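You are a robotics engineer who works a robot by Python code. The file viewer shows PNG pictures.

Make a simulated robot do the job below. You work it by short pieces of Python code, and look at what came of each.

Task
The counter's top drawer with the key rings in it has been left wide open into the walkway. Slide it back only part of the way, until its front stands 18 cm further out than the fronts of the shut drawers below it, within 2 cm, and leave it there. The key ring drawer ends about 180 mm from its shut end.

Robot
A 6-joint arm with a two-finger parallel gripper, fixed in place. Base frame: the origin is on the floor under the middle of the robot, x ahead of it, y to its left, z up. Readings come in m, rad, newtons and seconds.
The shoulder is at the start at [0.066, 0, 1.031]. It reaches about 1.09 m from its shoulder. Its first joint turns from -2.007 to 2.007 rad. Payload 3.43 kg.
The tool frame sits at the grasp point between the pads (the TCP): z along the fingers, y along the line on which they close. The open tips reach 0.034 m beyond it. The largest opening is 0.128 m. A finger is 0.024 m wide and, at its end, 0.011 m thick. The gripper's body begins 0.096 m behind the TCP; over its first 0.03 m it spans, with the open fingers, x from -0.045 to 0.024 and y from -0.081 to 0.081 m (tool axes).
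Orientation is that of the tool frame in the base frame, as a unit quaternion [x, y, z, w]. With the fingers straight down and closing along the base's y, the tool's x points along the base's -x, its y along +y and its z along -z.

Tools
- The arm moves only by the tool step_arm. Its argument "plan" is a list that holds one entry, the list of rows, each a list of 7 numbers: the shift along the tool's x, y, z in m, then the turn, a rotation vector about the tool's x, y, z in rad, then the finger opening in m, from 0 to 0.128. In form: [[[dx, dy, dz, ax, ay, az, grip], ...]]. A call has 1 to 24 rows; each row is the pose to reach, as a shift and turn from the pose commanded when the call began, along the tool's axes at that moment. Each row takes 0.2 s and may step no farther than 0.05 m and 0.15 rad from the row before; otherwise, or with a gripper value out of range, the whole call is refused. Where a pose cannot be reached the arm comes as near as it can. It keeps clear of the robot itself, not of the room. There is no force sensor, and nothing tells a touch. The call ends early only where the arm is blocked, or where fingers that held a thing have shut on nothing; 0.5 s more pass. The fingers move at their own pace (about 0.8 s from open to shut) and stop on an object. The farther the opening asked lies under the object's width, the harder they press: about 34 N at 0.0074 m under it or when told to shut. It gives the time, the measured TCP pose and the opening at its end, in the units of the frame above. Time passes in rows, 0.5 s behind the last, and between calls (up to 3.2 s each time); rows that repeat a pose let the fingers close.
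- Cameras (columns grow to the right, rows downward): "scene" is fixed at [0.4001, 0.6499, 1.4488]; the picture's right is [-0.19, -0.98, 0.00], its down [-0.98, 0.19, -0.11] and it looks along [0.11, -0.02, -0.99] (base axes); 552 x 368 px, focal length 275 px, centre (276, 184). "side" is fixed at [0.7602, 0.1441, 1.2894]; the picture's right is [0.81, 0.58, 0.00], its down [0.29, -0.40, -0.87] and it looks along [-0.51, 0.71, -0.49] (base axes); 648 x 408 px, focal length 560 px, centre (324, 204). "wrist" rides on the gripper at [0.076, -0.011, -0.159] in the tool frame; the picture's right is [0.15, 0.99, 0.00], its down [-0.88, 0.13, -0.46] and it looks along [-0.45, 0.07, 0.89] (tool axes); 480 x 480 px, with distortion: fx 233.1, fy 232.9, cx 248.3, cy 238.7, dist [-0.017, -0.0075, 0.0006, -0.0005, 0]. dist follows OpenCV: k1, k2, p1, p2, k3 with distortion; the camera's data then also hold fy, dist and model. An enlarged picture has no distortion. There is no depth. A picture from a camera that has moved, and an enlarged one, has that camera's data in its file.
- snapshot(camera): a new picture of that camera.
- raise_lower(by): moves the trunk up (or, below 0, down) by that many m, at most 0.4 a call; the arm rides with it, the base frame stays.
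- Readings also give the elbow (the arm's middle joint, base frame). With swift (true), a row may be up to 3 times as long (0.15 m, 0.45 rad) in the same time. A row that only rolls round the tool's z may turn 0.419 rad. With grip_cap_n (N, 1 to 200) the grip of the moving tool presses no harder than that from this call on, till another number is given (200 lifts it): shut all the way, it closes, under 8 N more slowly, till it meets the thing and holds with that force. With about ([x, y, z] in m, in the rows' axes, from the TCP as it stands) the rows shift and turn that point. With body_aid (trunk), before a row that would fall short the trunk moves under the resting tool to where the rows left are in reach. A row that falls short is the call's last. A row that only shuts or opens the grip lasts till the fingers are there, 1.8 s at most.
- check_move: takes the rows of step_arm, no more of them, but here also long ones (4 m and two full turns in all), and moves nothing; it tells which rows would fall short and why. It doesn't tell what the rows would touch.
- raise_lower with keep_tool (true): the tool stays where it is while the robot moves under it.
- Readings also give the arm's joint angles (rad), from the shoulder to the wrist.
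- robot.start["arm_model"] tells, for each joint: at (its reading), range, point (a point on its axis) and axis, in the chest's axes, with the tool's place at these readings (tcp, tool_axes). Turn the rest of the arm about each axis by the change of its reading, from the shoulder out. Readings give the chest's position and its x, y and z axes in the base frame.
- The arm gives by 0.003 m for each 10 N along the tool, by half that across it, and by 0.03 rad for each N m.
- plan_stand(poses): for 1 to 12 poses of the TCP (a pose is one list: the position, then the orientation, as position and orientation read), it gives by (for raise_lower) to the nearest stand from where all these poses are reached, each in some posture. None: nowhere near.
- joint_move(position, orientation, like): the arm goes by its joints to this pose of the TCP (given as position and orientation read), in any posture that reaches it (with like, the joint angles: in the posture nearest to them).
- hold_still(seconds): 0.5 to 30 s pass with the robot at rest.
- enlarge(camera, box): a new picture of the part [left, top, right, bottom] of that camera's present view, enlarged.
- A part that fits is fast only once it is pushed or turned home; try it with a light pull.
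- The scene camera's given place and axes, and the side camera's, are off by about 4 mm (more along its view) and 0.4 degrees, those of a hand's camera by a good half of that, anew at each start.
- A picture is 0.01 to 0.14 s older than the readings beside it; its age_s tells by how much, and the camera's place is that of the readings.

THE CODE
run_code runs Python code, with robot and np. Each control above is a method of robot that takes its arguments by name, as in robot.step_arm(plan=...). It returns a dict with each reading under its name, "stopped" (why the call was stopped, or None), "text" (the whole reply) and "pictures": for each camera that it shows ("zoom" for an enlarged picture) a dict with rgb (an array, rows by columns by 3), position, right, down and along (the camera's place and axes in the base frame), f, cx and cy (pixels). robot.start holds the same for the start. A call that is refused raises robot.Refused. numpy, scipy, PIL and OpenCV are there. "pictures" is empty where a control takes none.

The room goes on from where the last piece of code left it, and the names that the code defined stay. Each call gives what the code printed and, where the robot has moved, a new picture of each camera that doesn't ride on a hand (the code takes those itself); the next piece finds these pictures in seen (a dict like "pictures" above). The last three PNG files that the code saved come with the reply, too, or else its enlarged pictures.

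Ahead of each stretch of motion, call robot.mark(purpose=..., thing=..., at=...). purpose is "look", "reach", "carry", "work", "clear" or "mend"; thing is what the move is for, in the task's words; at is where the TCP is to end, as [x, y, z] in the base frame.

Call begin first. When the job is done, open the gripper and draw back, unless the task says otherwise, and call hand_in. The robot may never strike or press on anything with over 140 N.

Request:
begin()

```text
The code runs in /workdir/runs/start0.
time_s: 0.0
position: [0.2636, 0.5043, 1.0032]
orientation: [-0.001, 1.0, 0.0, 0.0]
opening: 0.1279
joint angles: [-1.199, 0.276, 0.0, 1.805, 0.0, 1.061, 1.197]
elbow: [0.1211, 0.1425, 1.4232]
trunk travel left (down, up): [-0.546, 0.244]
chest position: [0.0662, 0.0012, 1.0307]
chest axes: [[1.0, 0.0004, 0.0], [-0.0004, 1.0, -0.0001], [0.0, 0.0001, 1.0]]
at 0 s; pictures: scene, side
```

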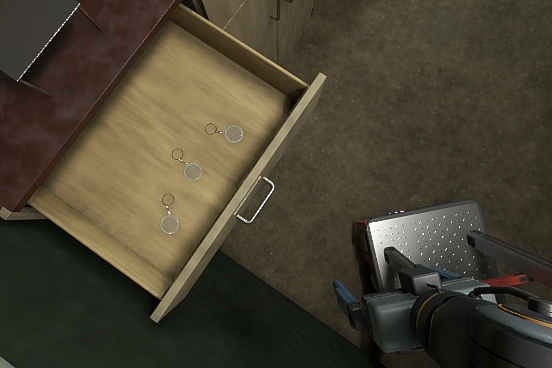

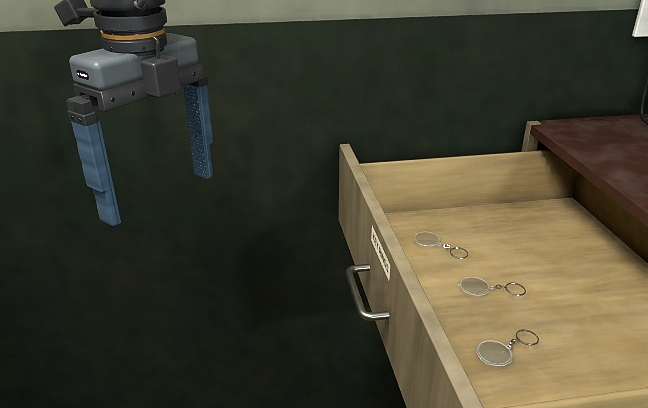

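```python
from PIL import Image
import json
S=robot.start
print({k:(v if k not in('pictures','text') else '') for k,v in S.items()})
for c,p in S['pictures'].items():
    print(c,{k:v for k,v in p.items() if k!='rgb'})
    Image.fromarray(p['rgb']).resize((p['rgb'].shape[1]*2,p['rgb'].shape[0]*2),Image.LANCZOS).save(c+'0.png')
w=robot.snapshot(camera='wrist')
p=w['pictures']['wrist'];print({k:v for k,v in p.items() if k!='rgb'})
Image.fromarray(p['rgb']).resize((960,960),Image.LANCZOS).save('w0.png')
```

```text
{'stopped': None, 'text': '', 'time_s': 0.0, 'position': [0.2636, 0.5043, 1.0032], 'orientation': [-0.001, 1.0, 0.0, 0.0], 'opening': 0.1279, 'joint angles': [-1.199, 0.276, 0.0, 1.805, 0.0, 1.061, 1.197], 'elbow': [0.1211, 0.1425, 1.4232], 'trunk travel left (down, up)': [-0.546, 0.244], 'chest position': [0.0662, 0.0012, 1.0307], 'chest axes': [[1.0, 0.0004, 0.0], [-0.0004, 1.0, -0.0001], [0.0, 0.0001, 1.0]], 'pictures': '', 'arm_model': {'at': [-1.19817, 0.27576, 0.0, 1.80484, 0.0, 1.06081, 1.19782], 'range': [[-1.95477, 1.95477], [-0.31416, 2.70526], [0.0, 0.0], [0.03491, 2.56563], [-2.86234, 2.86234], [-2.00713, 2.00713], [-3.00197, 3.00197]], 'point': [[0.0, -0.0001, -0.0999], [0.0, -0.0001, 0.0001], [0.0125, 0.0318, 0.1213], [0.056, 0.1432, 0.3931], [0.106, 0.2711, 0.3633], [0.1968, 0.5033, 0.2239], [0.1968, 0.5033, 0.1539]], 'axis': [[0.0, 0.0001, -1.0], [-0.9314, 0.364, 0.0], [0.0, 0.0, 0.0], [-0.9314, 0.364, 0.0], [0.3177, 0.8129, -0.488], [-0.9314, 0.364, 0.0], [0.0, 0.0001, -1.0]], 'slides': [False, False, False, False, False, False, False], 'tcp': [0.1968, 0.5033, -0.0271], 'tool_axes': [[-1.0, -0.0004, 0.0], [-0.0004, 1.0, 0.0001], [0.0, 0.0001, -1.0]]}}
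scene {'position': array([0.4001, 0.6499, 1.4488]), 'right': array([-0.1911, -0.9816,  0.    ]), 'down': array([-0.9755,  0.1899, -0.1109]), 'along': array([ 0.1089, -0.0212, -0.9938]), 'f': 274.8, 'cx': 276.0, 'cy': 184.0, 'age_s': 0.027}
wrist {'position': array([0.1852, 0.494 , 1.163 ]), 'right': array([-1.477e-01,  9.890e-01,  8.000e-04]), 'down': array([0.8807, 0.1311, 0.4551]), 'along': array([ 0.4501,  0.0679, -0.8904]), 'f': 233.1, 'cx': 248.3, 'cy': 238.7, 'fy': 232.9, 'dist': array([-0.017 , -0.0075,  0.0006, -0.0005,  0.    ]), 'model': 'radial', 'age_s': 0.024}
side {'position': array([0.7602, 0.1441, 1.2894]), 'right': array([0.8111, 0.585 , 0.    ]), 'down': array([ 0.287 , -0.3979, -0.8714]), 'along': array([-0.5097,  0.7068, -0.4906]), 'f': 560.5, 'cx': 324.0, 'cy': 204.0, 'age_s': 0.035}
{'position': array([0.1852, 0.494 , 1.163 ]), 'right': array([-1.477e-01,  9.890e-01,  8.000e-04]), 'down': array([0.8807, 0.1311, 0.4551]), 'along': array([ 0.4501,  0.0679, -0.8904]), 'f': 233.1, 'cx': 248.3, 'cy': 238.7, 'fy': 232.9, 'dist': array([-0.017 , -0.0075,  0.0006, -0.0005,  0.    ]), 'model': 'radial', 'age_s': 0.024}
at 0 s; pictures: wrist0.png, side0.png, w0.png
```

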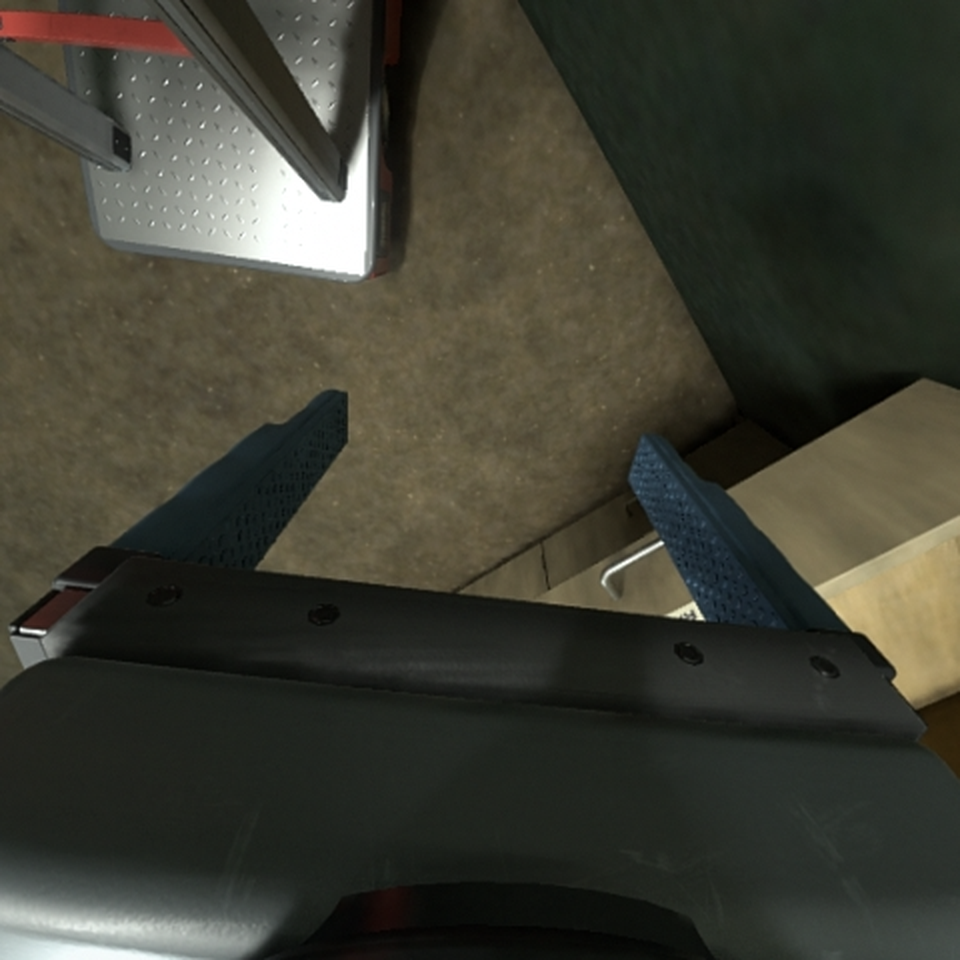

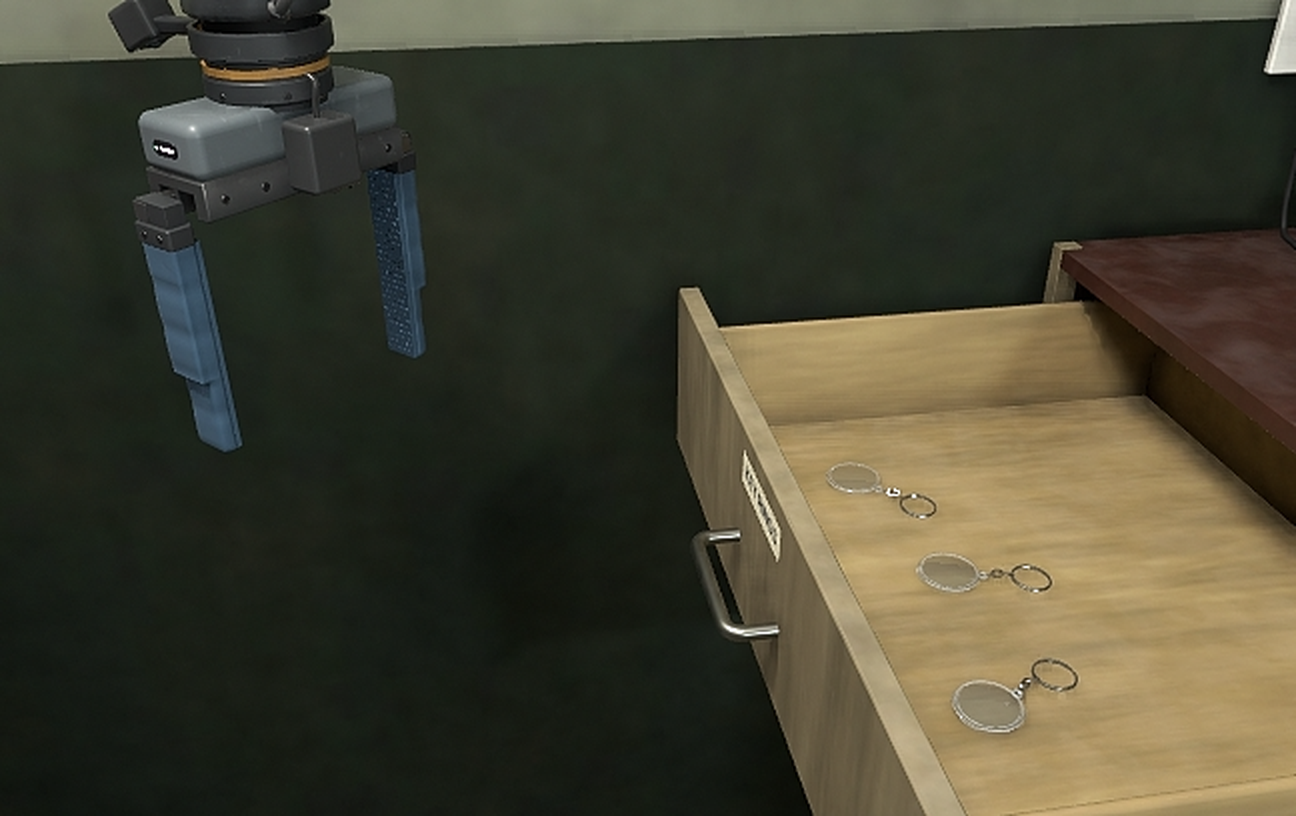

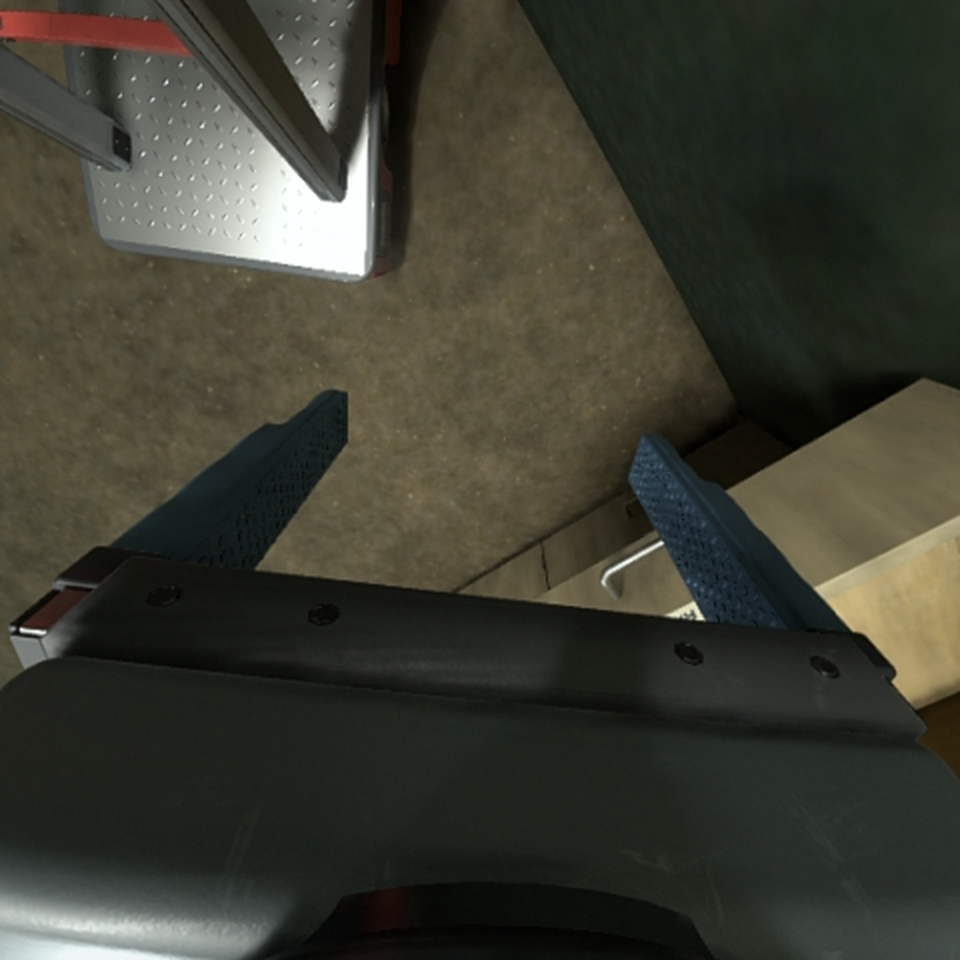

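```python
Z={}
def zoom(name,cam,box):
    r=robot.enlarge(camera=cam,box=box)
    p=r['pictures']['zoom']; Z[name]=p
    Image.fromarray(p['rgb']).save(name+'.png')
    print(name,p['rgb'].shape,{k:v for k,v in p.items() if k!='rgb'})
    return p
zoom('a','scene',[130,0,350,147])
zoom('b','scene',[0,150,300,350])
zoom('c','scene',[200,150,320,230])
```

```text
a (368, 552, 3) {'position': array([0.4001, 0.6499, 1.4488]), 'right': array([-0.1911, -0.9816,  0.    ]), 'down': array([-0.9755,  0.1899, -0.1109]), 'along': array([ 0.1089, -0.0212, -0.9938]), 'f': 687.9, 'cx': 366.1, 'cy': 460.6, 'age_s': 0.027}
b (368, 552, 3) {'position': array([0.4001, 0.6499, 1.4488]), 'right': array([-0.1911, -0.9816,  0.    ]), 'down': array([-0.9755,  0.1899, -0.1109]), 'along': array([ 0.1089, -0.0212, -0.9938]), 'f': 505.6, 'cx': 507.8, 'cy': 62.6, 'age_s': 0.027}
c (368, 552, 3) {'position': array([0.4001, 0.6499, 1.4488]), 'right': array([-0.1911, -0.9816,  0.    ]), 'down': array([-0.9755,  0.1899, -0.1109]), 'along': array([ 0.1089, -0.0212, -0.9938]), 'f': 1264.0, 'cx': 349.6, 'cy': 156.4, 'age_s': 0.027}
at 0 s; pictures: a.png, b.png, c.png
```

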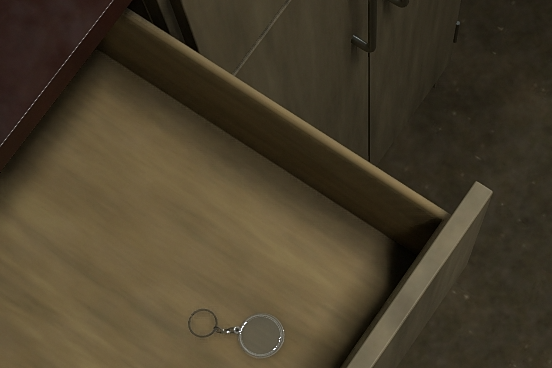

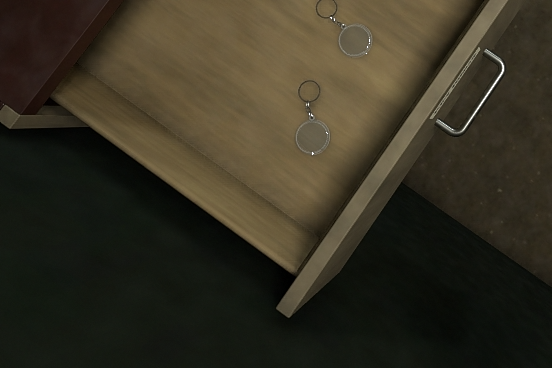

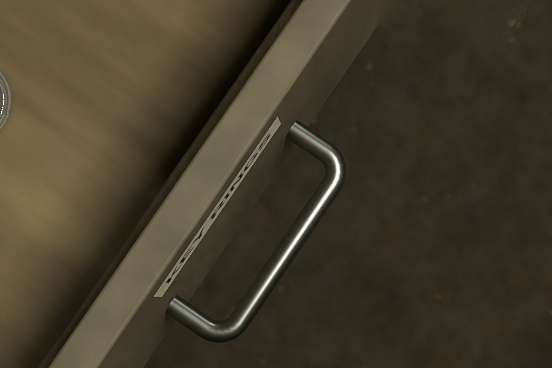

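View /workdir/runs/start0/scene0.png

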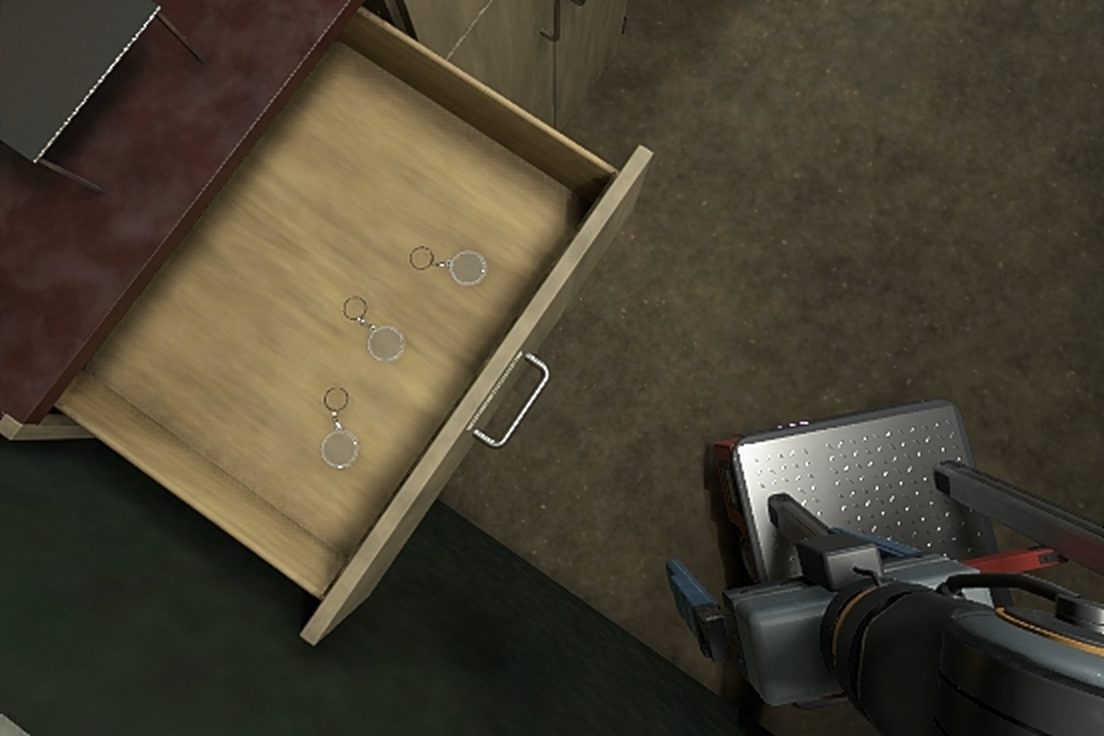

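```python
zoom('d','side',[310,240,430,340])
zoom('e','side',[320,120,420,240])
zoom('f','side',[490,100,648,220])
```

```text
d (408, 648, 3) {'position': array([0.7602, 0.1441, 1.2894]), 'right': array([0.8111, 0.585 , 0.    ]), 'down': array([ 0.287 , -0.3979, -0.8714]), 'along': array([-0.5097,  0.7068, -0.4906]), 'f': 2286.8, 'cx': 136.3, 'cy': -146.9, 'age_s': 0.035}
e (408, 648, 3) {'position': array([0.7602, 0.1441, 1.2894]), 'right': array([0.8111, 0.585 , 0.    ]), 'down': array([ 0.287 , -0.3979, -0.8714]), 'along': array([-0.5097,  0.7068, -0.4906]), 'f': 1905.7, 'cx': 167.6, 'cy': 285.6, 'age_s': 0.035}
f (408, 648, 3) {'position': array([0.7602, 0.1441, 1.2894]), 'right': array([0.8111, 0.585 , 0.    ]), 'down': array([ 0.287 , -0.3979, -0.8714]), 'along': array([-0.5097,  0.7068, -0.4906]), 'f': 1905.7, 'cx': -453.6, 'cy': 353.6, 'age_s': 0.035}
at 0 s; pictures: d.png, e.png, f.png
```

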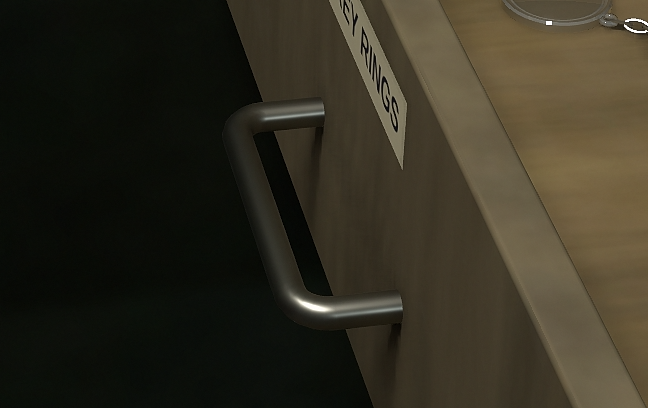

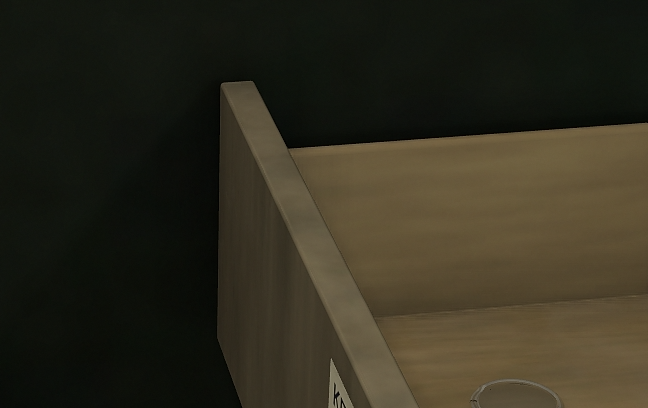

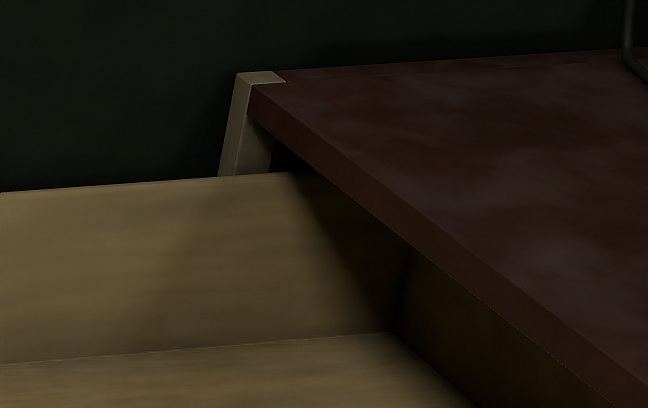

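```python
zoom('g','scene',[0,180,72,228])
zoom('h','scene',[130,280,202,328])
zoom('i','scene',[150,0,240,60])
```

```text
g (368, 552, 3) {'position': array([0.4001, 0.6499, 1.4488]), 'right': array([-0.1911, -0.9816,  0.    ]), 'down': array([-0.9755,  0.1899, -0.1109]), 'along': array([ 0.1089, -0.0212, -0.9938]), 'f': 2106.7, 'cx': 2116.0, 'cy': 30.7, 'age_s': 0.027}
h (368, 552, 3) {'position': array([0.4001, 0.6499, 1.4488]), 'right': array([-0.1911, -0.9816,  0.    ]), 'down': array([-0.9755,  0.1899, -0.1109]), 'along': array([ 0.1089, -0.0212, -0.9938]), 'f': 2106.7, 'cx': 1119.3, 'cy': -736.0, 'age_s': 0.027}
i (368, 552, 3) {'position': array([0.4001, 0.6499, 1.4488]), 'right': array([-0.1911, -0.9816,  0.    ]), 'down': array([-0.9755,  0.1899, -0.1109]), 'along': array([ 0.1089, -0.0212, -0.9938]), 'f': 1685.3, 'cx': 772.8, 'cy': 1128.5, 'age_s': 0.027}
at 0 s; pictures: g.png, h.png, i.png
```

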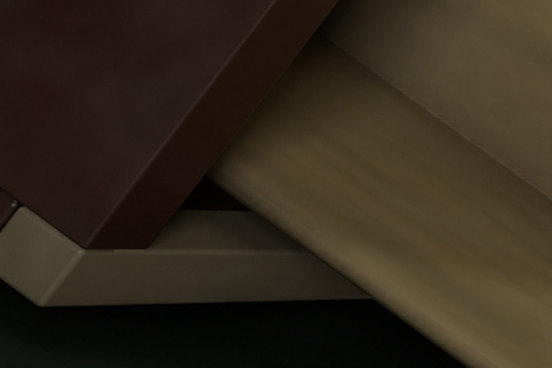

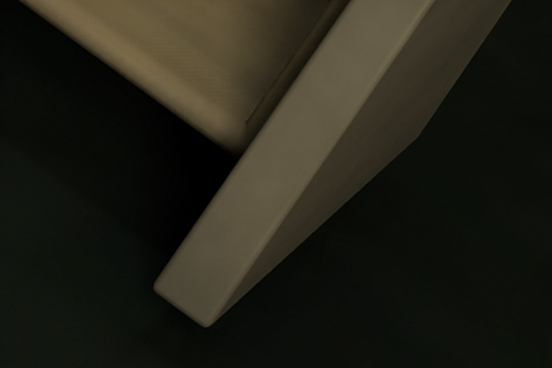

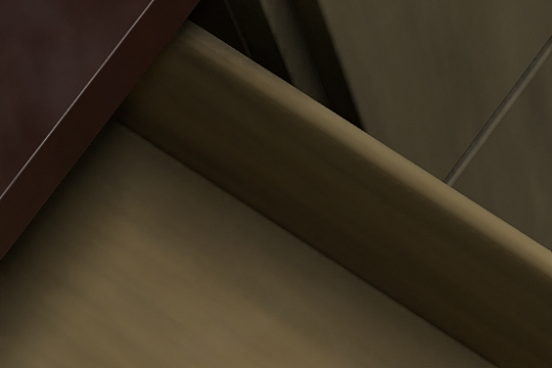

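```python
import cv2
def ray(p,u,v):
    if 'dist' in p and p.get('dist') is not None:
        K=np.array([[p['f'],0,p['cx']],[0,p.get('fy',p['f']),p['cy']],[0,0,1]])
        x,y=cv2.undistortPoints(np.array([[[u,v]]],float),K,np.array(p['dist'],float))[0,0]
    else:
        x=(u-p['cx'])/p['f'];y=(v-p['cy'])/p['f']
    d=np.array(p['along'])+x*np.array(p['right'])+y*np.array(p['down'])
    return np.array(p['position']),d/np.linalg.norm(d)
def tri(*rs):
    A=np.zeros((3,3));b=np.zeros(3)
    for o,d in rs:
        M=np.eye(3)-np.outer(d,d);A+=M;b+=M@o
    X=np.linalg.solve(A,b)
    return X,[round(float(np.linalg.norm(np.cross(X-o,d))),4) for o,d in rs]
def onz(r,z):
    o,d=r;return o+d*(z-o[2])/d[2]
def proj(p,X):
    d=np.array(X)-p['position'];z=d@p['along']
    return np.array([p['cx']+p['f']*(d@p['right'])/z,p['cy']+p['f']*(d@p['down'])/z])
np.set_printoptions(precision=4,suppress=True)
P={}
for n,a,b in [('front outer top',('h',208,328),('e',221,83)),('front inner top',('h',152,288),('e',253,81)),
  ('front outer bot',('h',419,138),('e',217,339)),
  ('hfoot wall',('c',172,305),('d',324,112)),('hfoot far',('c',294,131),('d',402,307)),
  ('label top S',('c',277,117),('d',407,102)),('label bot S',('c',281,124),('d',403,170)),
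  ('label top K',('c',154,296),('e',331,358)),
  ('post outer',('g',42,305),('f',237,73)),('post inner',('g',86,249),('f',252,85)),('post back',('g',22,205),('f',286,82)),('ctop bot',('g',148,248),('f',246,113))]:
    X,e=tri(ray(Z[a[0]],*a[1:]),ray(Z[b[0]],*b[1:]));P[n]=X;print(n,X,e)
zt=P['front outer top'][2]
A=onz(ray(Z['h'],208,328),zt);B=onz(ray(Z['a'],492,192),zt);print(A,B,np.linalg.norm(B-A),np.degrees(np.arctan2(*(B-A)[[1,0]])))
zc=P['post inner'][2]
C=onz(ray(Z['g'],86,249),zc);D=onz(ray(Z['i'],153,0),zc);print(C,D,np.degrees(np.arctan2(*(D-C)[[1,0]])))
zoom('j','wrist',[220,190,400,330])
zoom('k','scene',[220,0,340,80])
zoom('l','wrist',[360,160,480,280])
```

```text
front outer top [0.2389 0.9162 0.8882] [0.0005, 0.0005]
front inner top [0.251  0.9288 0.888 ] [0.0007, 0.0007]
front outer bot [0.2396 0.9146 0.7313] [0.0003, 0.0003]
hfoot wall [0.4143 0.7407 0.7937] [0.0006, 0.0006]
hfoot far [0.4916 0.6626 0.7941] [0.0013, 0.0013]
label top S [0.4875 0.6669 0.8718] [0.0002, 0.0002]
label bot S [0.4879 0.6664 0.8458] [0.0, 0.0]
label top K [0.4175 0.7368 0.8711] [0.0003, 0.0003]
post outer [0.4905 1.1674 0.9104] [0.0005, 0.0005]
post inner [0.5026 1.1557 0.9099] [0.0005, 0.0005]
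post back [0.5166 1.1701 0.9104] [0.0007, 0.0007]
ctop bot [0.5027 1.1545 0.8941] [0.0006, 0.0006]
[0.2393 0.9166 0.8882] [0.6684 0.4877 0.8882] 0.6066551743205265 -44.985651904183435
[0.503  1.1562 0.9099] [0.888  0.7745 0.9099] -44.75215505396119
j (480, 480, 3) {'position': array([0.1852, 0.494 , 1.163 ]), 'right': array([-0.1477,  0.989 ,  0.0008]), 'down': array([0.8807, 0.1311, 0.4551]), 'along': array([ 0.4501,  0.0679, -0.8904]), 'f': 614.6, 'cx': 74.7, 'cy': 183.1, 'age_s': 0.024}
k (368, 552, 3) {'position': array([0.4001, 0.6499, 1.4488]), 'right': array([-0.1911, -0.9816,  0.    ]), 'down': array([-0.9755,  0.1899, -0.1109]), 'along': array([ 0.1089, -0.0212, -0.9938]), 'f': 1264.0, 'cx': 257.6, 'cy': 846.4, 'age_s': 0.027}
l (480, 480, 3) {'position': array([0.1852, 0.494 , 1.163 ]), 'right': array([-0.1477,  0.989 ,  0.0008]), 'down': array([0.8807, 0.1311, 0.4551]), 'along': array([ 0.4501,  0.0679, -0.8904]), 'f': 879.8, 'cx': -423.8, 'cy': 313.7, 'age_s': 0.024}
at 0 s; pictures: j.png, k.png, l.png
```

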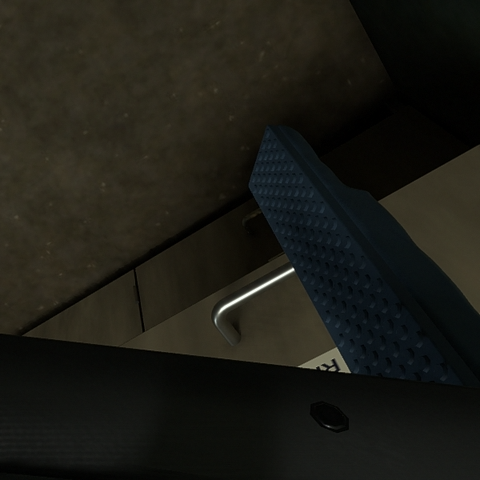

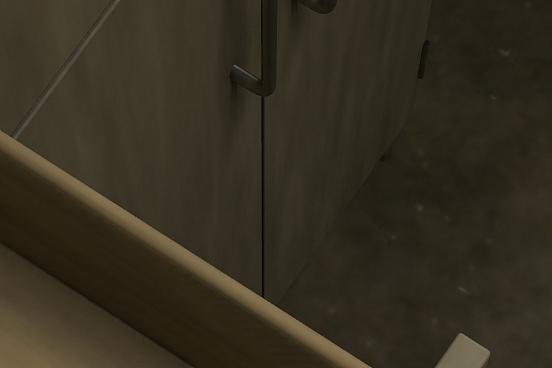

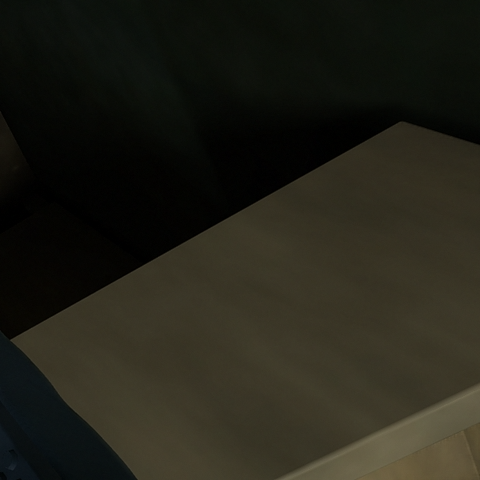

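```python
from scipy.spatial.transform import Rotation as R
from scipy.optimize import least_squares
n=np.array([1,1,0])/2**.5;t=np.array([1,-1,0])/2**.5;up=np.array([0,0,1.])
def stz(X):return np.array([X@n,X@t,X[2]])
def xyz(s,tt,z):return s*n+tt*t+z*up
for k,v in P.items():print(k,stz(v))
# bar centre line: intersect in (s,z)
def line_sz(*rs):
    A=[];b=[]
    for o,d in rs:
        o2=stz(o)[[0,2]];d2=stz(d)[[0,2]];nn=np.array([-d2[1],d2[0]]);nn/=np.linalg.norm(nn);A.append(nn);b.append(nn@o2)
    A=np.array(A);b=np.array(b);x=np.linalg.lstsq(A,b,rcond=None)[0];return x,A@x-b
print('bar',line_sz(ray(Z['c'],290,250),ray(Z['d'],264,220)), stz(onz(ray(Z['c'],290,250),0.794)))
M=S['arm_model'];ch=np.array(S['chest position']);CA=np.array(S['chest axes']).T
def fk(q,allp=False):
    T=np.eye(4);pts=[]
    for i in range(7):
        a=np.array(M['axis'][i]);p=np.array(M['point'][i])
        pts.append(ch+CA@(T[:3,:3]@p+T[:3,3]))
        if np.linalg.norm(a)<.5:continue
        Rm=R.from_rotvec(a/np.linalg.norm(a)*(q[i]-M['at'][i])).as_matrix()
        Ti=np.eye(4);Ti[:3,:3]=Rm;Ti[:3,3]=p-Rm@p;T=T@Ti
    pos=ch+CA@(T[:3,:3]@np.array(M['tcp'])+T[:3,3]);Rt=CA@T[:3,:3]@np.array(M['tool_axes']).T
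    return (pos,Rt,pts) if allp else (pos,Rt)
def ik(pos,Rt,q0):
    def f(x):
        q=np.insert(x,2,0);p,r=fk(q);return np.r_[p-pos,0.3*R.from_matrix(r@Rt.T).as_rotvec()]
    r=least_squares(f,np.delete(q0,2));return np.insert(r.x,2,0),r.cost
def Rtool(th):
    z=np.cos(th)*n-np.sin(th)*up;x=-t;y=np.cross(z,x);return np.c_[x,y,z]
q0=np.array(S['joint angles'])
for th in (0,15,25):
    Rt=Rtool(np.radians(th))
    for s in (0.68,0.765,0.925,0.83):
        q,c=ik(xyz(s,-0.176,0.80),Rt,np.array([-1.2,.6,0,1.8,0.5,-.9,0.5]));print(th,s,q,round(c,8))
```

```text
front outer top [ 0.8168 -0.479   0.8882]
front inner top [ 0.8343 -0.4793  0.888 ]
front outer bot [ 0.8161 -0.4773  0.7313]
hfoot wall [ 0.8167 -0.2308  0.7937]
hfoot far [ 0.8161 -0.1209  0.7941]
label top S [ 0.8163 -0.1268  0.8718]
label bot S [ 0.8162 -0.1263  0.8458]
label top K [ 0.8163 -0.2258  0.8711]
post outer [ 1.1723 -0.4787  0.9104]
post inner [ 1.1726 -0.4618  0.9099]
post back [ 1.1926 -0.4621  0.9104]
ctop bot [ 1.1718 -0.4609  0.8941]
bar (array([0.7815, 0.7972]), array([-0., -0.])) [ 0.7817 -0.1736  0.794 ]
0 0.68 [-1.3123  1.0154  0.      2.0741  0.528  -1.5259  1.5446] 0.0
0 0.765 [-1.2294  1.0572  0.      1.8671  0.4538 -1.3751  1.4762] 0.0
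0 0.925 [-1.1257  1.2221  0.      1.3655  0.395  -1.0522  1.367 ] 0.0
0 0.83 [-1.1808  1.1094  0.      1.6848  0.4183 -1.2514  1.4321] 0.0
15 0.68 [-1.3027  0.859   0.      2.1311  0.5438 -1.1784  1.4899] 0.0
15 0.765 [-1.2223  0.9183  0.      1.9172  0.4959 -1.0352  1.4219] 0.0
15 0.925 [-1.1214  1.107   0.      1.4107  0.4964 -0.7338  1.2786] 0.0
15 0.83 [-1.1752  0.9816  0.      1.7314  0.4805 -0.9191  1.3707] 0.0
25 0.68 [-1.2866  0.7688  0.      2.1312  0.5764 -0.9268  1.4265] 0.0
25 0.765 [-1.2105  0.8434  0.      1.9101  0.5545 -0.7905  1.3492] 0.0
25 0.925 [-1.1142  1.0558  0.      1.3888  0.6489 -0.5064  1.1286] 0.0
25 0.83 [-1.1656  0.9169  0.      1.7189  0.5649 -0.6804  1.2806] 0.0
at 0 s; pictures: none, as the robot has not moved
```

```python
th=np.radians(15);Rg=Rtool(th)
bar=xyz(0.7816,-0.176,0.795)
grasp=bar-0.016*Rg[:,2]
pre=grasp-0.10*Rg[:,2]
q1,c=ik(pre,Rg,np.array([-1.3,.86,0,2.1,0.5,-1.1,1.5]));print(q1,stz(pre),stz(grasp))
for a in np.linspace(0,1,11):
    p,r=fk(q0+(q1-q0)*a)
    print(round(a,1),stz(p),stz(p+r@[0,.075,.034]),stz(p+r@[0,-.075,.034]),stz(p+r@[.076,-.011,-.159]))
qg=R.from_matrix(Rg).as_quat()
print(robot.plan_stand(poses=[list(map(float,np.r_[x,qg])) for x in (pre,grasp,grasp+0.17*n)])['text'])
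```

```text
[-1.3144  0.7911  0.      2.1787  0.5606 -1.1622  1.4767] [ 0.6696 -0.176   0.825 ] [ 0.7661 -0.176   0.7991]
0.0 [ 0.5423 -0.1713  1.0034] [ 0.5952 -0.2245  0.9693] [ 0.4894 -0.1182  0.9694] [ 0.4808 -0.2172  1.1624]
0.1 [ 0.5692 -0.2018  0.9637] [ 0.6277 -0.2549  0.9405] [ 0.5177 -0.1551  0.9196] [ 0.4935 -0.236   1.1195]
0.2 [ 0.594  -0.2272  0.9293] [ 0.6577 -0.2779  0.9171] [ 0.5448 -0.1881  0.8761] [ 0.5045 -0.2529  1.0793]
0.3 [ 0.6168 -0.2459  0.8998] [ 0.6849 -0.2922  0.8985] [ 0.5709 -0.2151  0.8388] [ 0.5138 -0.2667  1.0417]
0.4 [ 0.6373 -0.2569  0.8751] [ 0.7086 -0.2971  0.8844] [ 0.596  -0.2345  0.8074] [ 0.5215 -0.2769  1.0068]
0.5 [ 0.6549 -0.2598  0.8548] [ 0.7278 -0.2926  0.8743] [ 0.6197 -0.2452  0.7818] [ 0.5271 -0.2829  0.9745]
0.6 [ 0.6687 -0.2547  0.8391] [ 0.7416 -0.2795  0.8684] [ 0.6411 -0.2468  0.7619] [ 0.5305 -0.2845  0.9449]
0.7 [ 0.6779 -0.2422  0.828 ] [ 0.7486 -0.2591  0.8666] [ 0.6592 -0.2394  0.7478] [ 0.5312 -0.2817  0.918 ]
0.8 [ 0.6816 -0.2237  0.8217] [ 0.7481 -0.2334  0.8693] [ 0.6729 -0.224   0.7398] [ 0.5288 -0.2749  0.894 ]
0.9 [ 0.6789 -0.2009  0.8207] [ 0.7393 -0.2048  0.8766] [ 0.6811 -0.2021  0.7384] [ 0.5229 -0.2647  0.8732]
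1.0 [ 0.6696 -0.176   0.825 ] [ 0.7218 -0.176   0.8887] [ 0.683  -0.176   0.7438] [ 0.5131 -0.252   0.8556]
by: -0.1
at 0 s; pictures: scene, side
```

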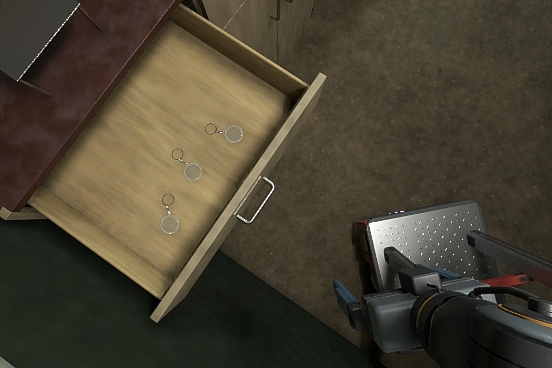

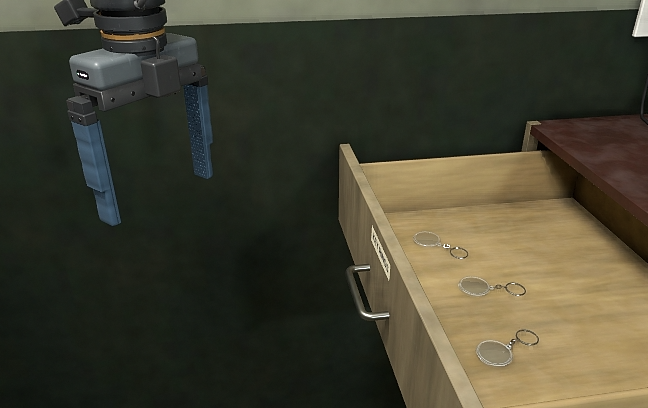

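```python
for x in (pre,grasp,grasp+0.08*n,grasp+0.17*n):
    print(stz(x),robot.plan_stand(poses=[list(map(float,np.r_[x,qg]))])['text'])
def rows_from(p0,R0,poses):
    return [[*map(float,R0.T@(p-p0)),*map(float,R.from_matrix(R0.T@r).as_rotvec()),float(g)] for p,r,g in poses]
p0=np.array(S['position']);R0=R.from_quat(S['orientation']).as_matrix()
print(robot.check_move(plan=[rows_from(p0,R0,[(pre,Rg,.05),(grasp,Rg,.05),(grasp+.17*n,Rg,.05)])])['text'])
path=[(*fk(q0+(q1-q0)*a),0.128-0.08*a) for a in np.linspace(0,1,15)[1:]]
print(robot.check_move(plan=[rows_from(p0,R0,path+[(grasp,Rg,.05),(grasp+.17*n,Rg,.05)])])['text'])
```

```text
[ 0.6696 -0.176   0.825 ] by: 0.0
[ 0.7661 -0.176   0.7991] by: 0.0
[ 0.8461 -0.176   0.7991] by: 0.0
[ 0.9361 -0.176   0.7991] by: -0.1
would fall short: row 1, 2, 3 (row 1: joint 6 at its end (1 is at the shoulder); short by 0.11 m and 0.75 rad; another posture of the arm reaches the last pose; with body_aid the robot looks for a place from which the rows are in reach)
every row is in reach
at 0 s; pictures: scene, side
```

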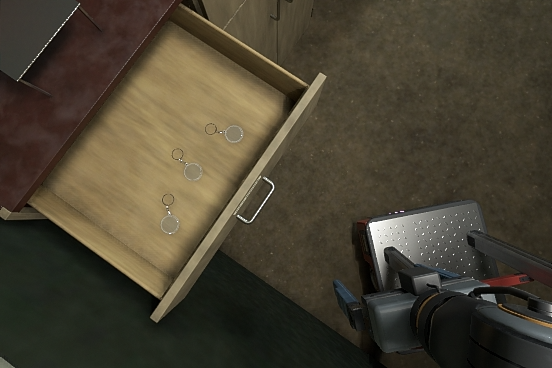

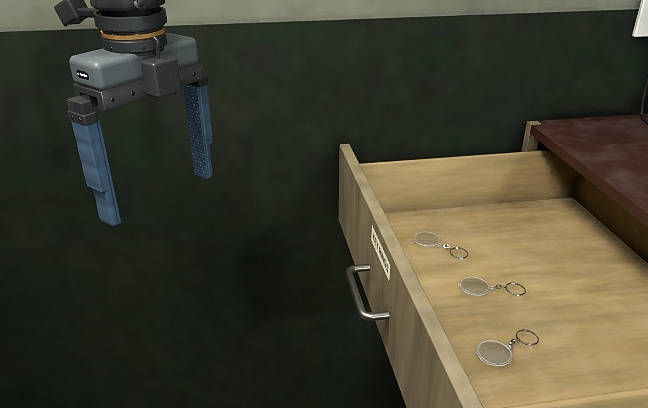

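```python
w=np.array([.5,.8]+[1]*12+[.85,.55]);al=np.cumsum(w)/w.sum()
pf,Rf=fk(q0)
path=[]
for a in al:
    p,r=fk(q0+(q1-q0)*a);path.append((p+(1-a)*(p0-pf),r,0.128-(0.128-0.046)*min(1,a*1.2)))
pp,rr=p0,R0
for (p,r,g),a in zip(path,al):
    d=np.linalg.norm(p-pp);an=R.from_matrix(rr.T@r).magnitude();assert d<.05 and an<.15,(d,an);pp,rr=p,r
rows=rows_from(p0,R0,path)
c=robot.check_move(plan=[rows+rows_from(p0,R0,[(grasp,Rg,.046),(grasp+.18*n,Rg,.046)])])['text'];print(c)
if 'every row' in c:
    robot.mark(purpose='reach',thing='handle of the key ring drawer',at=list(map(float,grasp)))
    r=robot.step_arm(plan=[rows]);print(r['text'])
    cmd=(pre.copy(),Rg.copy())
    W1=robot.snapshot(camera='wrist')['pictures']['wrist']
    Image.fromarray(W1['rgb']).resize((960,960),Image.LANCZOS).save('w1.png')
```

```text
every row is in reach
time_s: 3.8
position: [0.3478, 0.5964, 0.8253]
orientation: [0.304, 0.732, 0.564, 0.233]
opening: 0.046
joint angles: [-1.318, 0.792, 0.0, 2.18, 0.565, -1.169, 1.48]
elbow: [0.1469, 0.3179, 1.2978]
joints allow a turn about the tool's z of: [1.396, -4.363]
trunk travel left (down, up): [-0.546, 0.244]
chest position: [0.0662, 0.0013, 1.0307]
chest axes: [[1.0, 0.0, 0.0], [0.0, 1.0, -0.0003], [0.0, 0.0003, 1.0]]
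at 4 s; pictures: scene, side, w1.png
```

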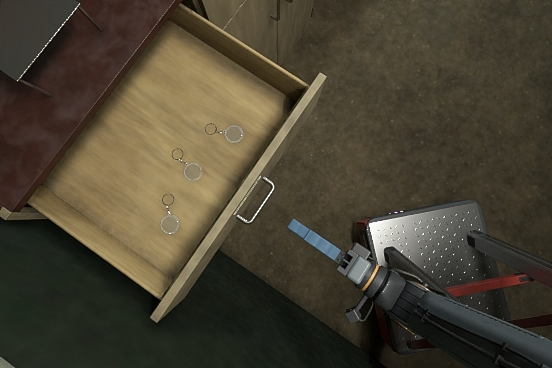

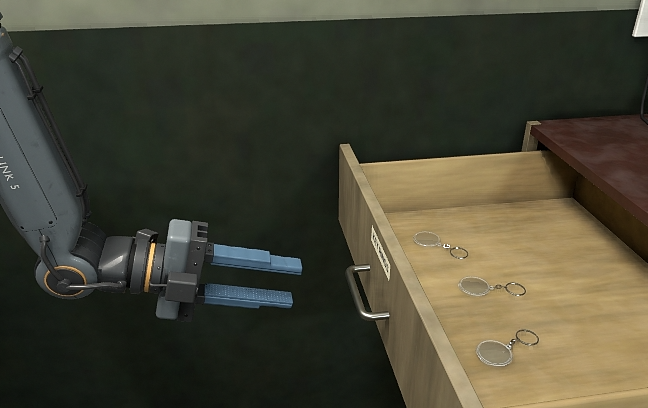

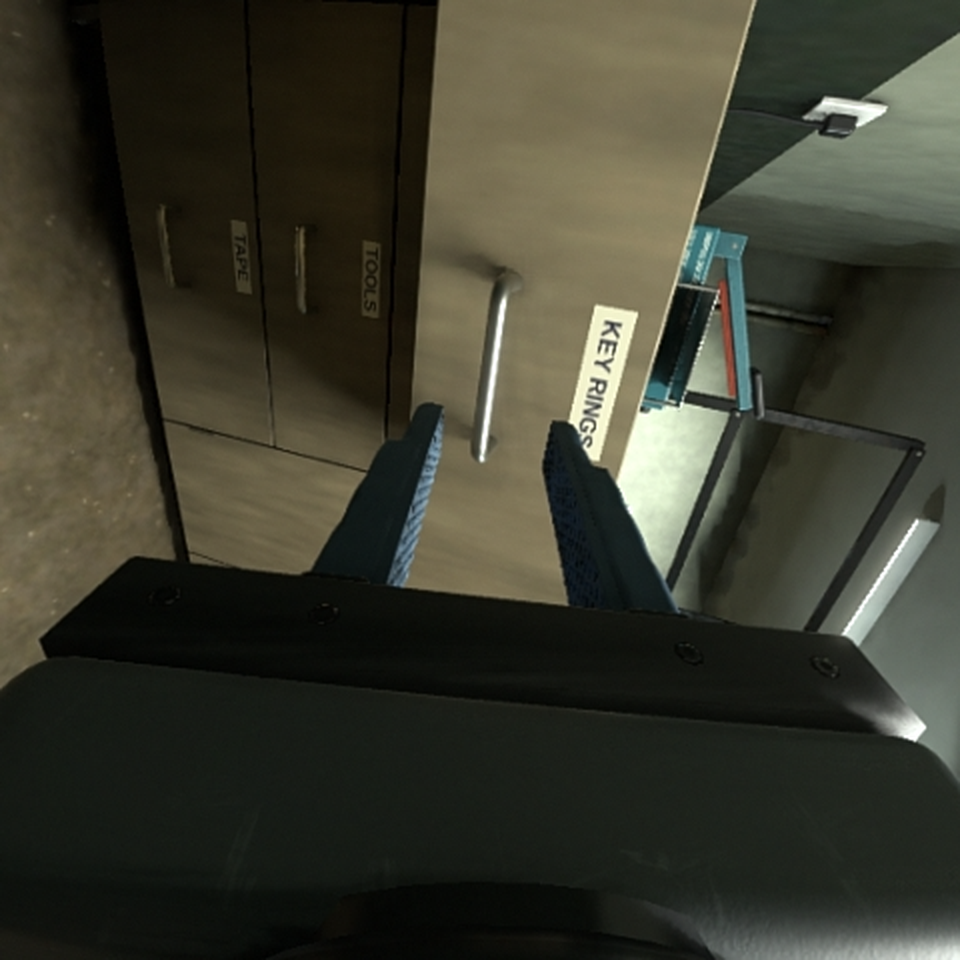

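```python
def zoomb(name,cam,box,g=0.55,k=2):
    r=robot.enlarge(camera=cam,box=box)
    p=r['pictures']['zoom']; Z[name]=p
    im=(255*(p['rgb']/255.)**g).astype(np.uint8)
    Image.fromarray(im).resize((im.shape[1]*k,im.shape[0]*k),Image.BICUBIC).save(name+'.png')
    print(name,p['rgb'].shape,{k:v for k,v in p.items() if k!='rgb'})
zoomb('m','wrist',[60,90,220,250])
zoomb('n','wrist',[200,115,330,245])
zoomb('o','wrist',[30,0,230,200])
```

```text
m (480, 480, 3) {'position': array([0.1827, 0.541 , 0.8557]), 'right': array([0.0766, 0.2816, 0.9565]), 'down': array([ 0.3318, -0.9118,  0.242 ]), 'along': array([ 0.9403,  0.2988, -0.1632]), 'f': 676.5, 'cx': 562.0, 'cy': 445.8, 'age_s': 0.021}
n (480, 480, 3) {'position': array([0.1827, 0.541 , 0.8557]), 'right': array([0.0766, 0.2816, 0.9565]), 'down': array([ 0.3318, -0.9118,  0.242 ]), 'along': array([ 0.9403,  0.2988, -0.1632]), 'f': 852.0, 'cx': 178.0, 'cy': 457.0, 'age_s': 0.021}
o (480, 480, 3) {'position': array([0.1827, 0.541 , 0.8557]), 'right': array([0.0766, 0.2816, 0.9565]), 'down': array([ 0.3318, -0.9118,  0.242 ]), 'along': array([ 0.9403,  0.2988, -0.1632]), 'f': 507.5, 'cx': 517.1, 'cy': 564.3, 'age_s': 0.021}
at 4 s; pictures: m.png, n.png, o.png
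```

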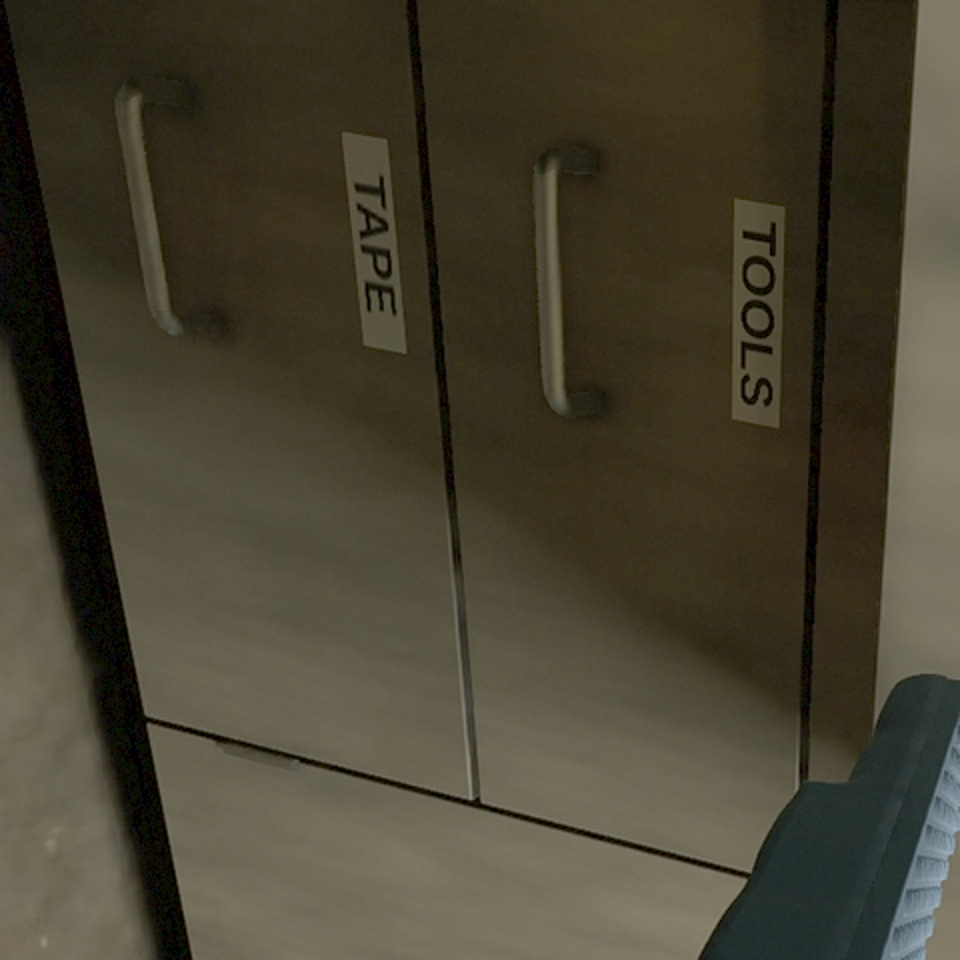

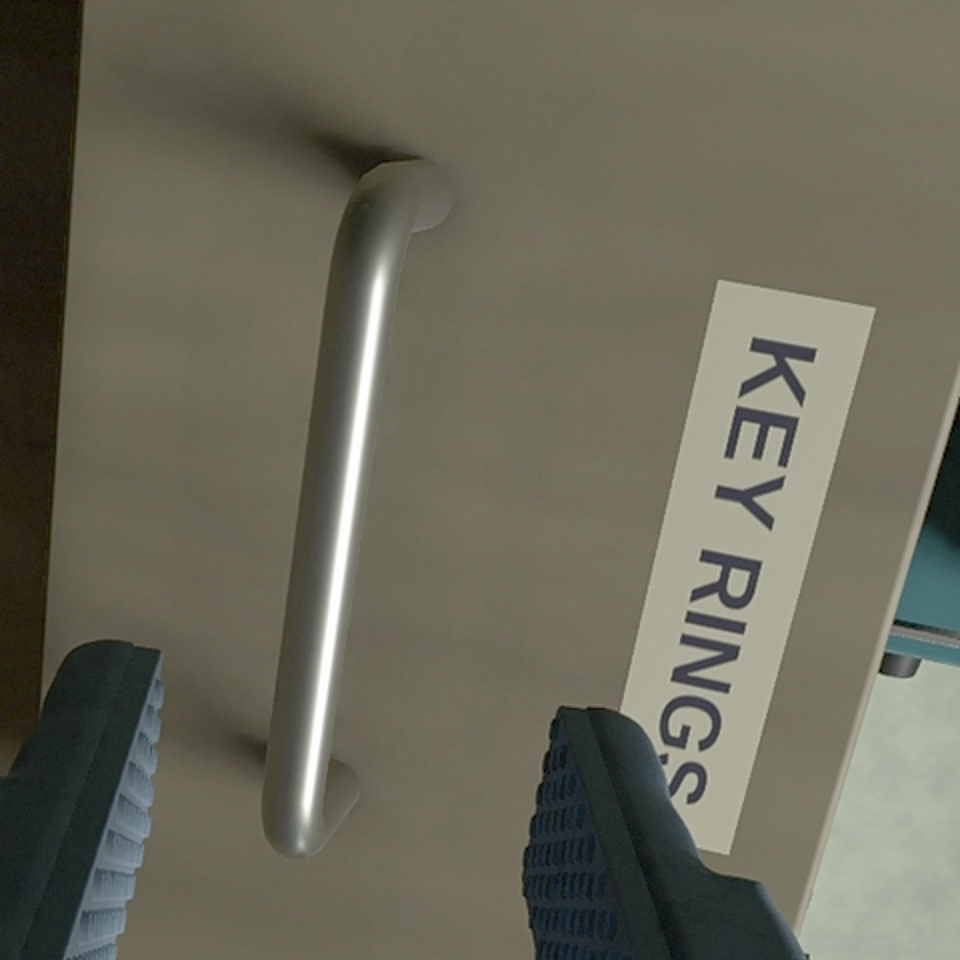

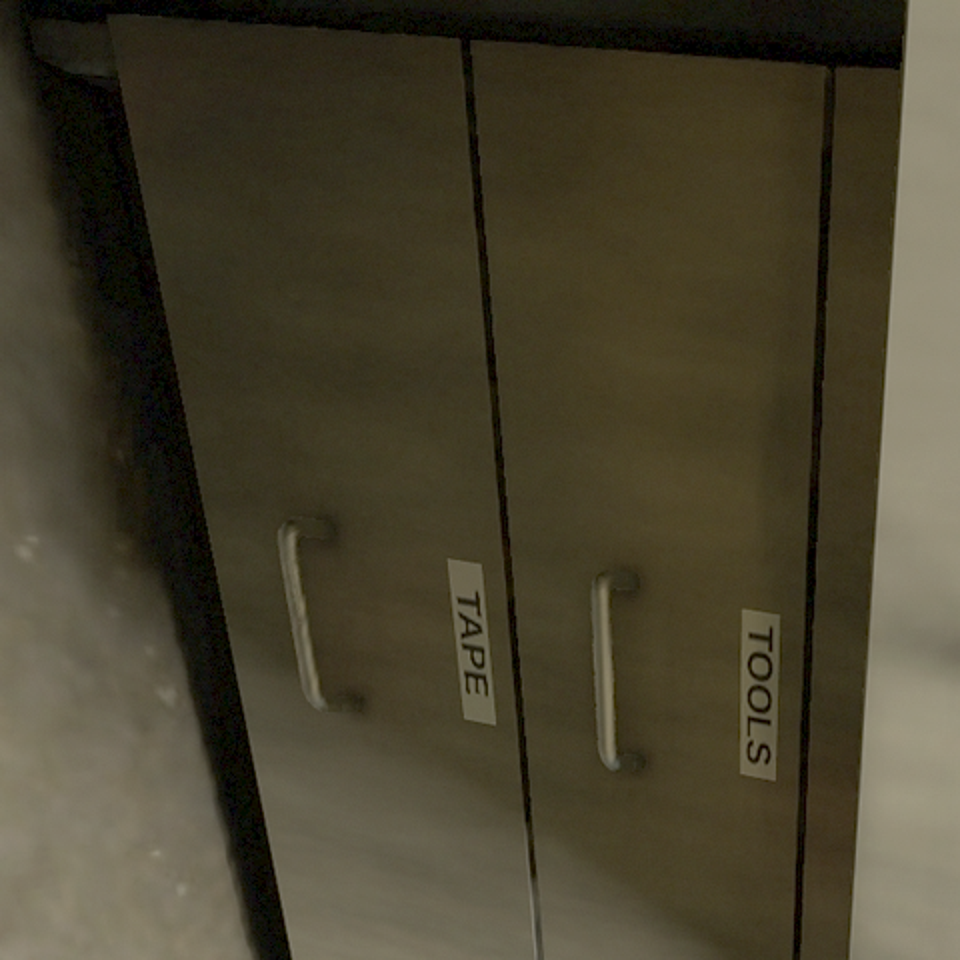

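```python
def r2(nm,u,v):return ray(Z[nm],u/2,v/2)
def ons(r,s):
    o,d=r;return o+d*(s-o@n)/(d@n)
for s in (1.135,1.154,1.172,1.19):
    a=stz(ons(r2('o',461,39),s));b=stz(ons(r2('m',470,797),s));c=stz(ons(r2('o',108,15),s));d=stz(ons(r2('m',146,716),s))
    l1=stz(ons(r2('m',785,206),s));l2=stz(ons(r2('m',779,429),s))
    print(s,a,b,round(b[1]-a[1],4),c,d,round(d[1]-c[1],4),'label',round(l2[1]-l1[1],4),round((l2[1]+l1[1])/2,4))
X,e=tri(r2('m',146,719),ray(Z['j'],134,269));print('bottom corner',stz(X),e)
print('label K',stz(ons(r2('n',875,308),0.8163)),stz(ons(r2('n',731,855),0.8163)))
X,e=tri(r2('n',875,308),ray(Z['c'],154,296),ray(Z['e'],331,358));print(stz(X),e)
print('bar',line_sz(ray(Z['c'],290,250),ray(Z['d'],264,220),r2('n',335,500)))
```

```text
1.135 [ 1.135  -0.4703  0.3441] [1.135  0.1148 0.3439] 0.5852 [ 1.135  -0.469   0.1149] [1.135  0.1177 0.1158] 0.5867 label 0.0973 -0.1776
1.154 [ 1.154  -0.477   0.3285] [1.154  0.126  0.3283] 0.603 [ 1.154  -0.4756  0.0923] [1.154  0.129  0.0932] 0.6046 label 0.1002 -0.1753
1.172 [ 1.172  -0.4832  0.3137] [1.172  0.1367 0.3135] 0.6199 [ 1.172  -0.4818  0.0709] [1.172  0.1397 0.0719] 0.6215 label 0.1031 -0.1731
1.19 [ 1.19   -0.4895  0.299 ] [1.19   0.1473 0.2988] 0.6368 [ 1.19   -0.4881  0.0495] [1.19   0.1504 0.0505] 0.6384 label 0.1059 -0.171
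bottom corner [1.1553 0.1286 0.0939] [0.0029, 0.0029]
label K [ 0.8163 -0.2266  0.8674] [ 0.8163 -0.1274  0.8682]
[ 0.8167 -0.2267  0.8686] [0.0013, 0.0007, 0.0016]
bar (array([0.7825, 0.7908]), array([ 0.0007, -0.0008,  0.0002]))
at 4 s; pictures: none, as the robot has not moved
```

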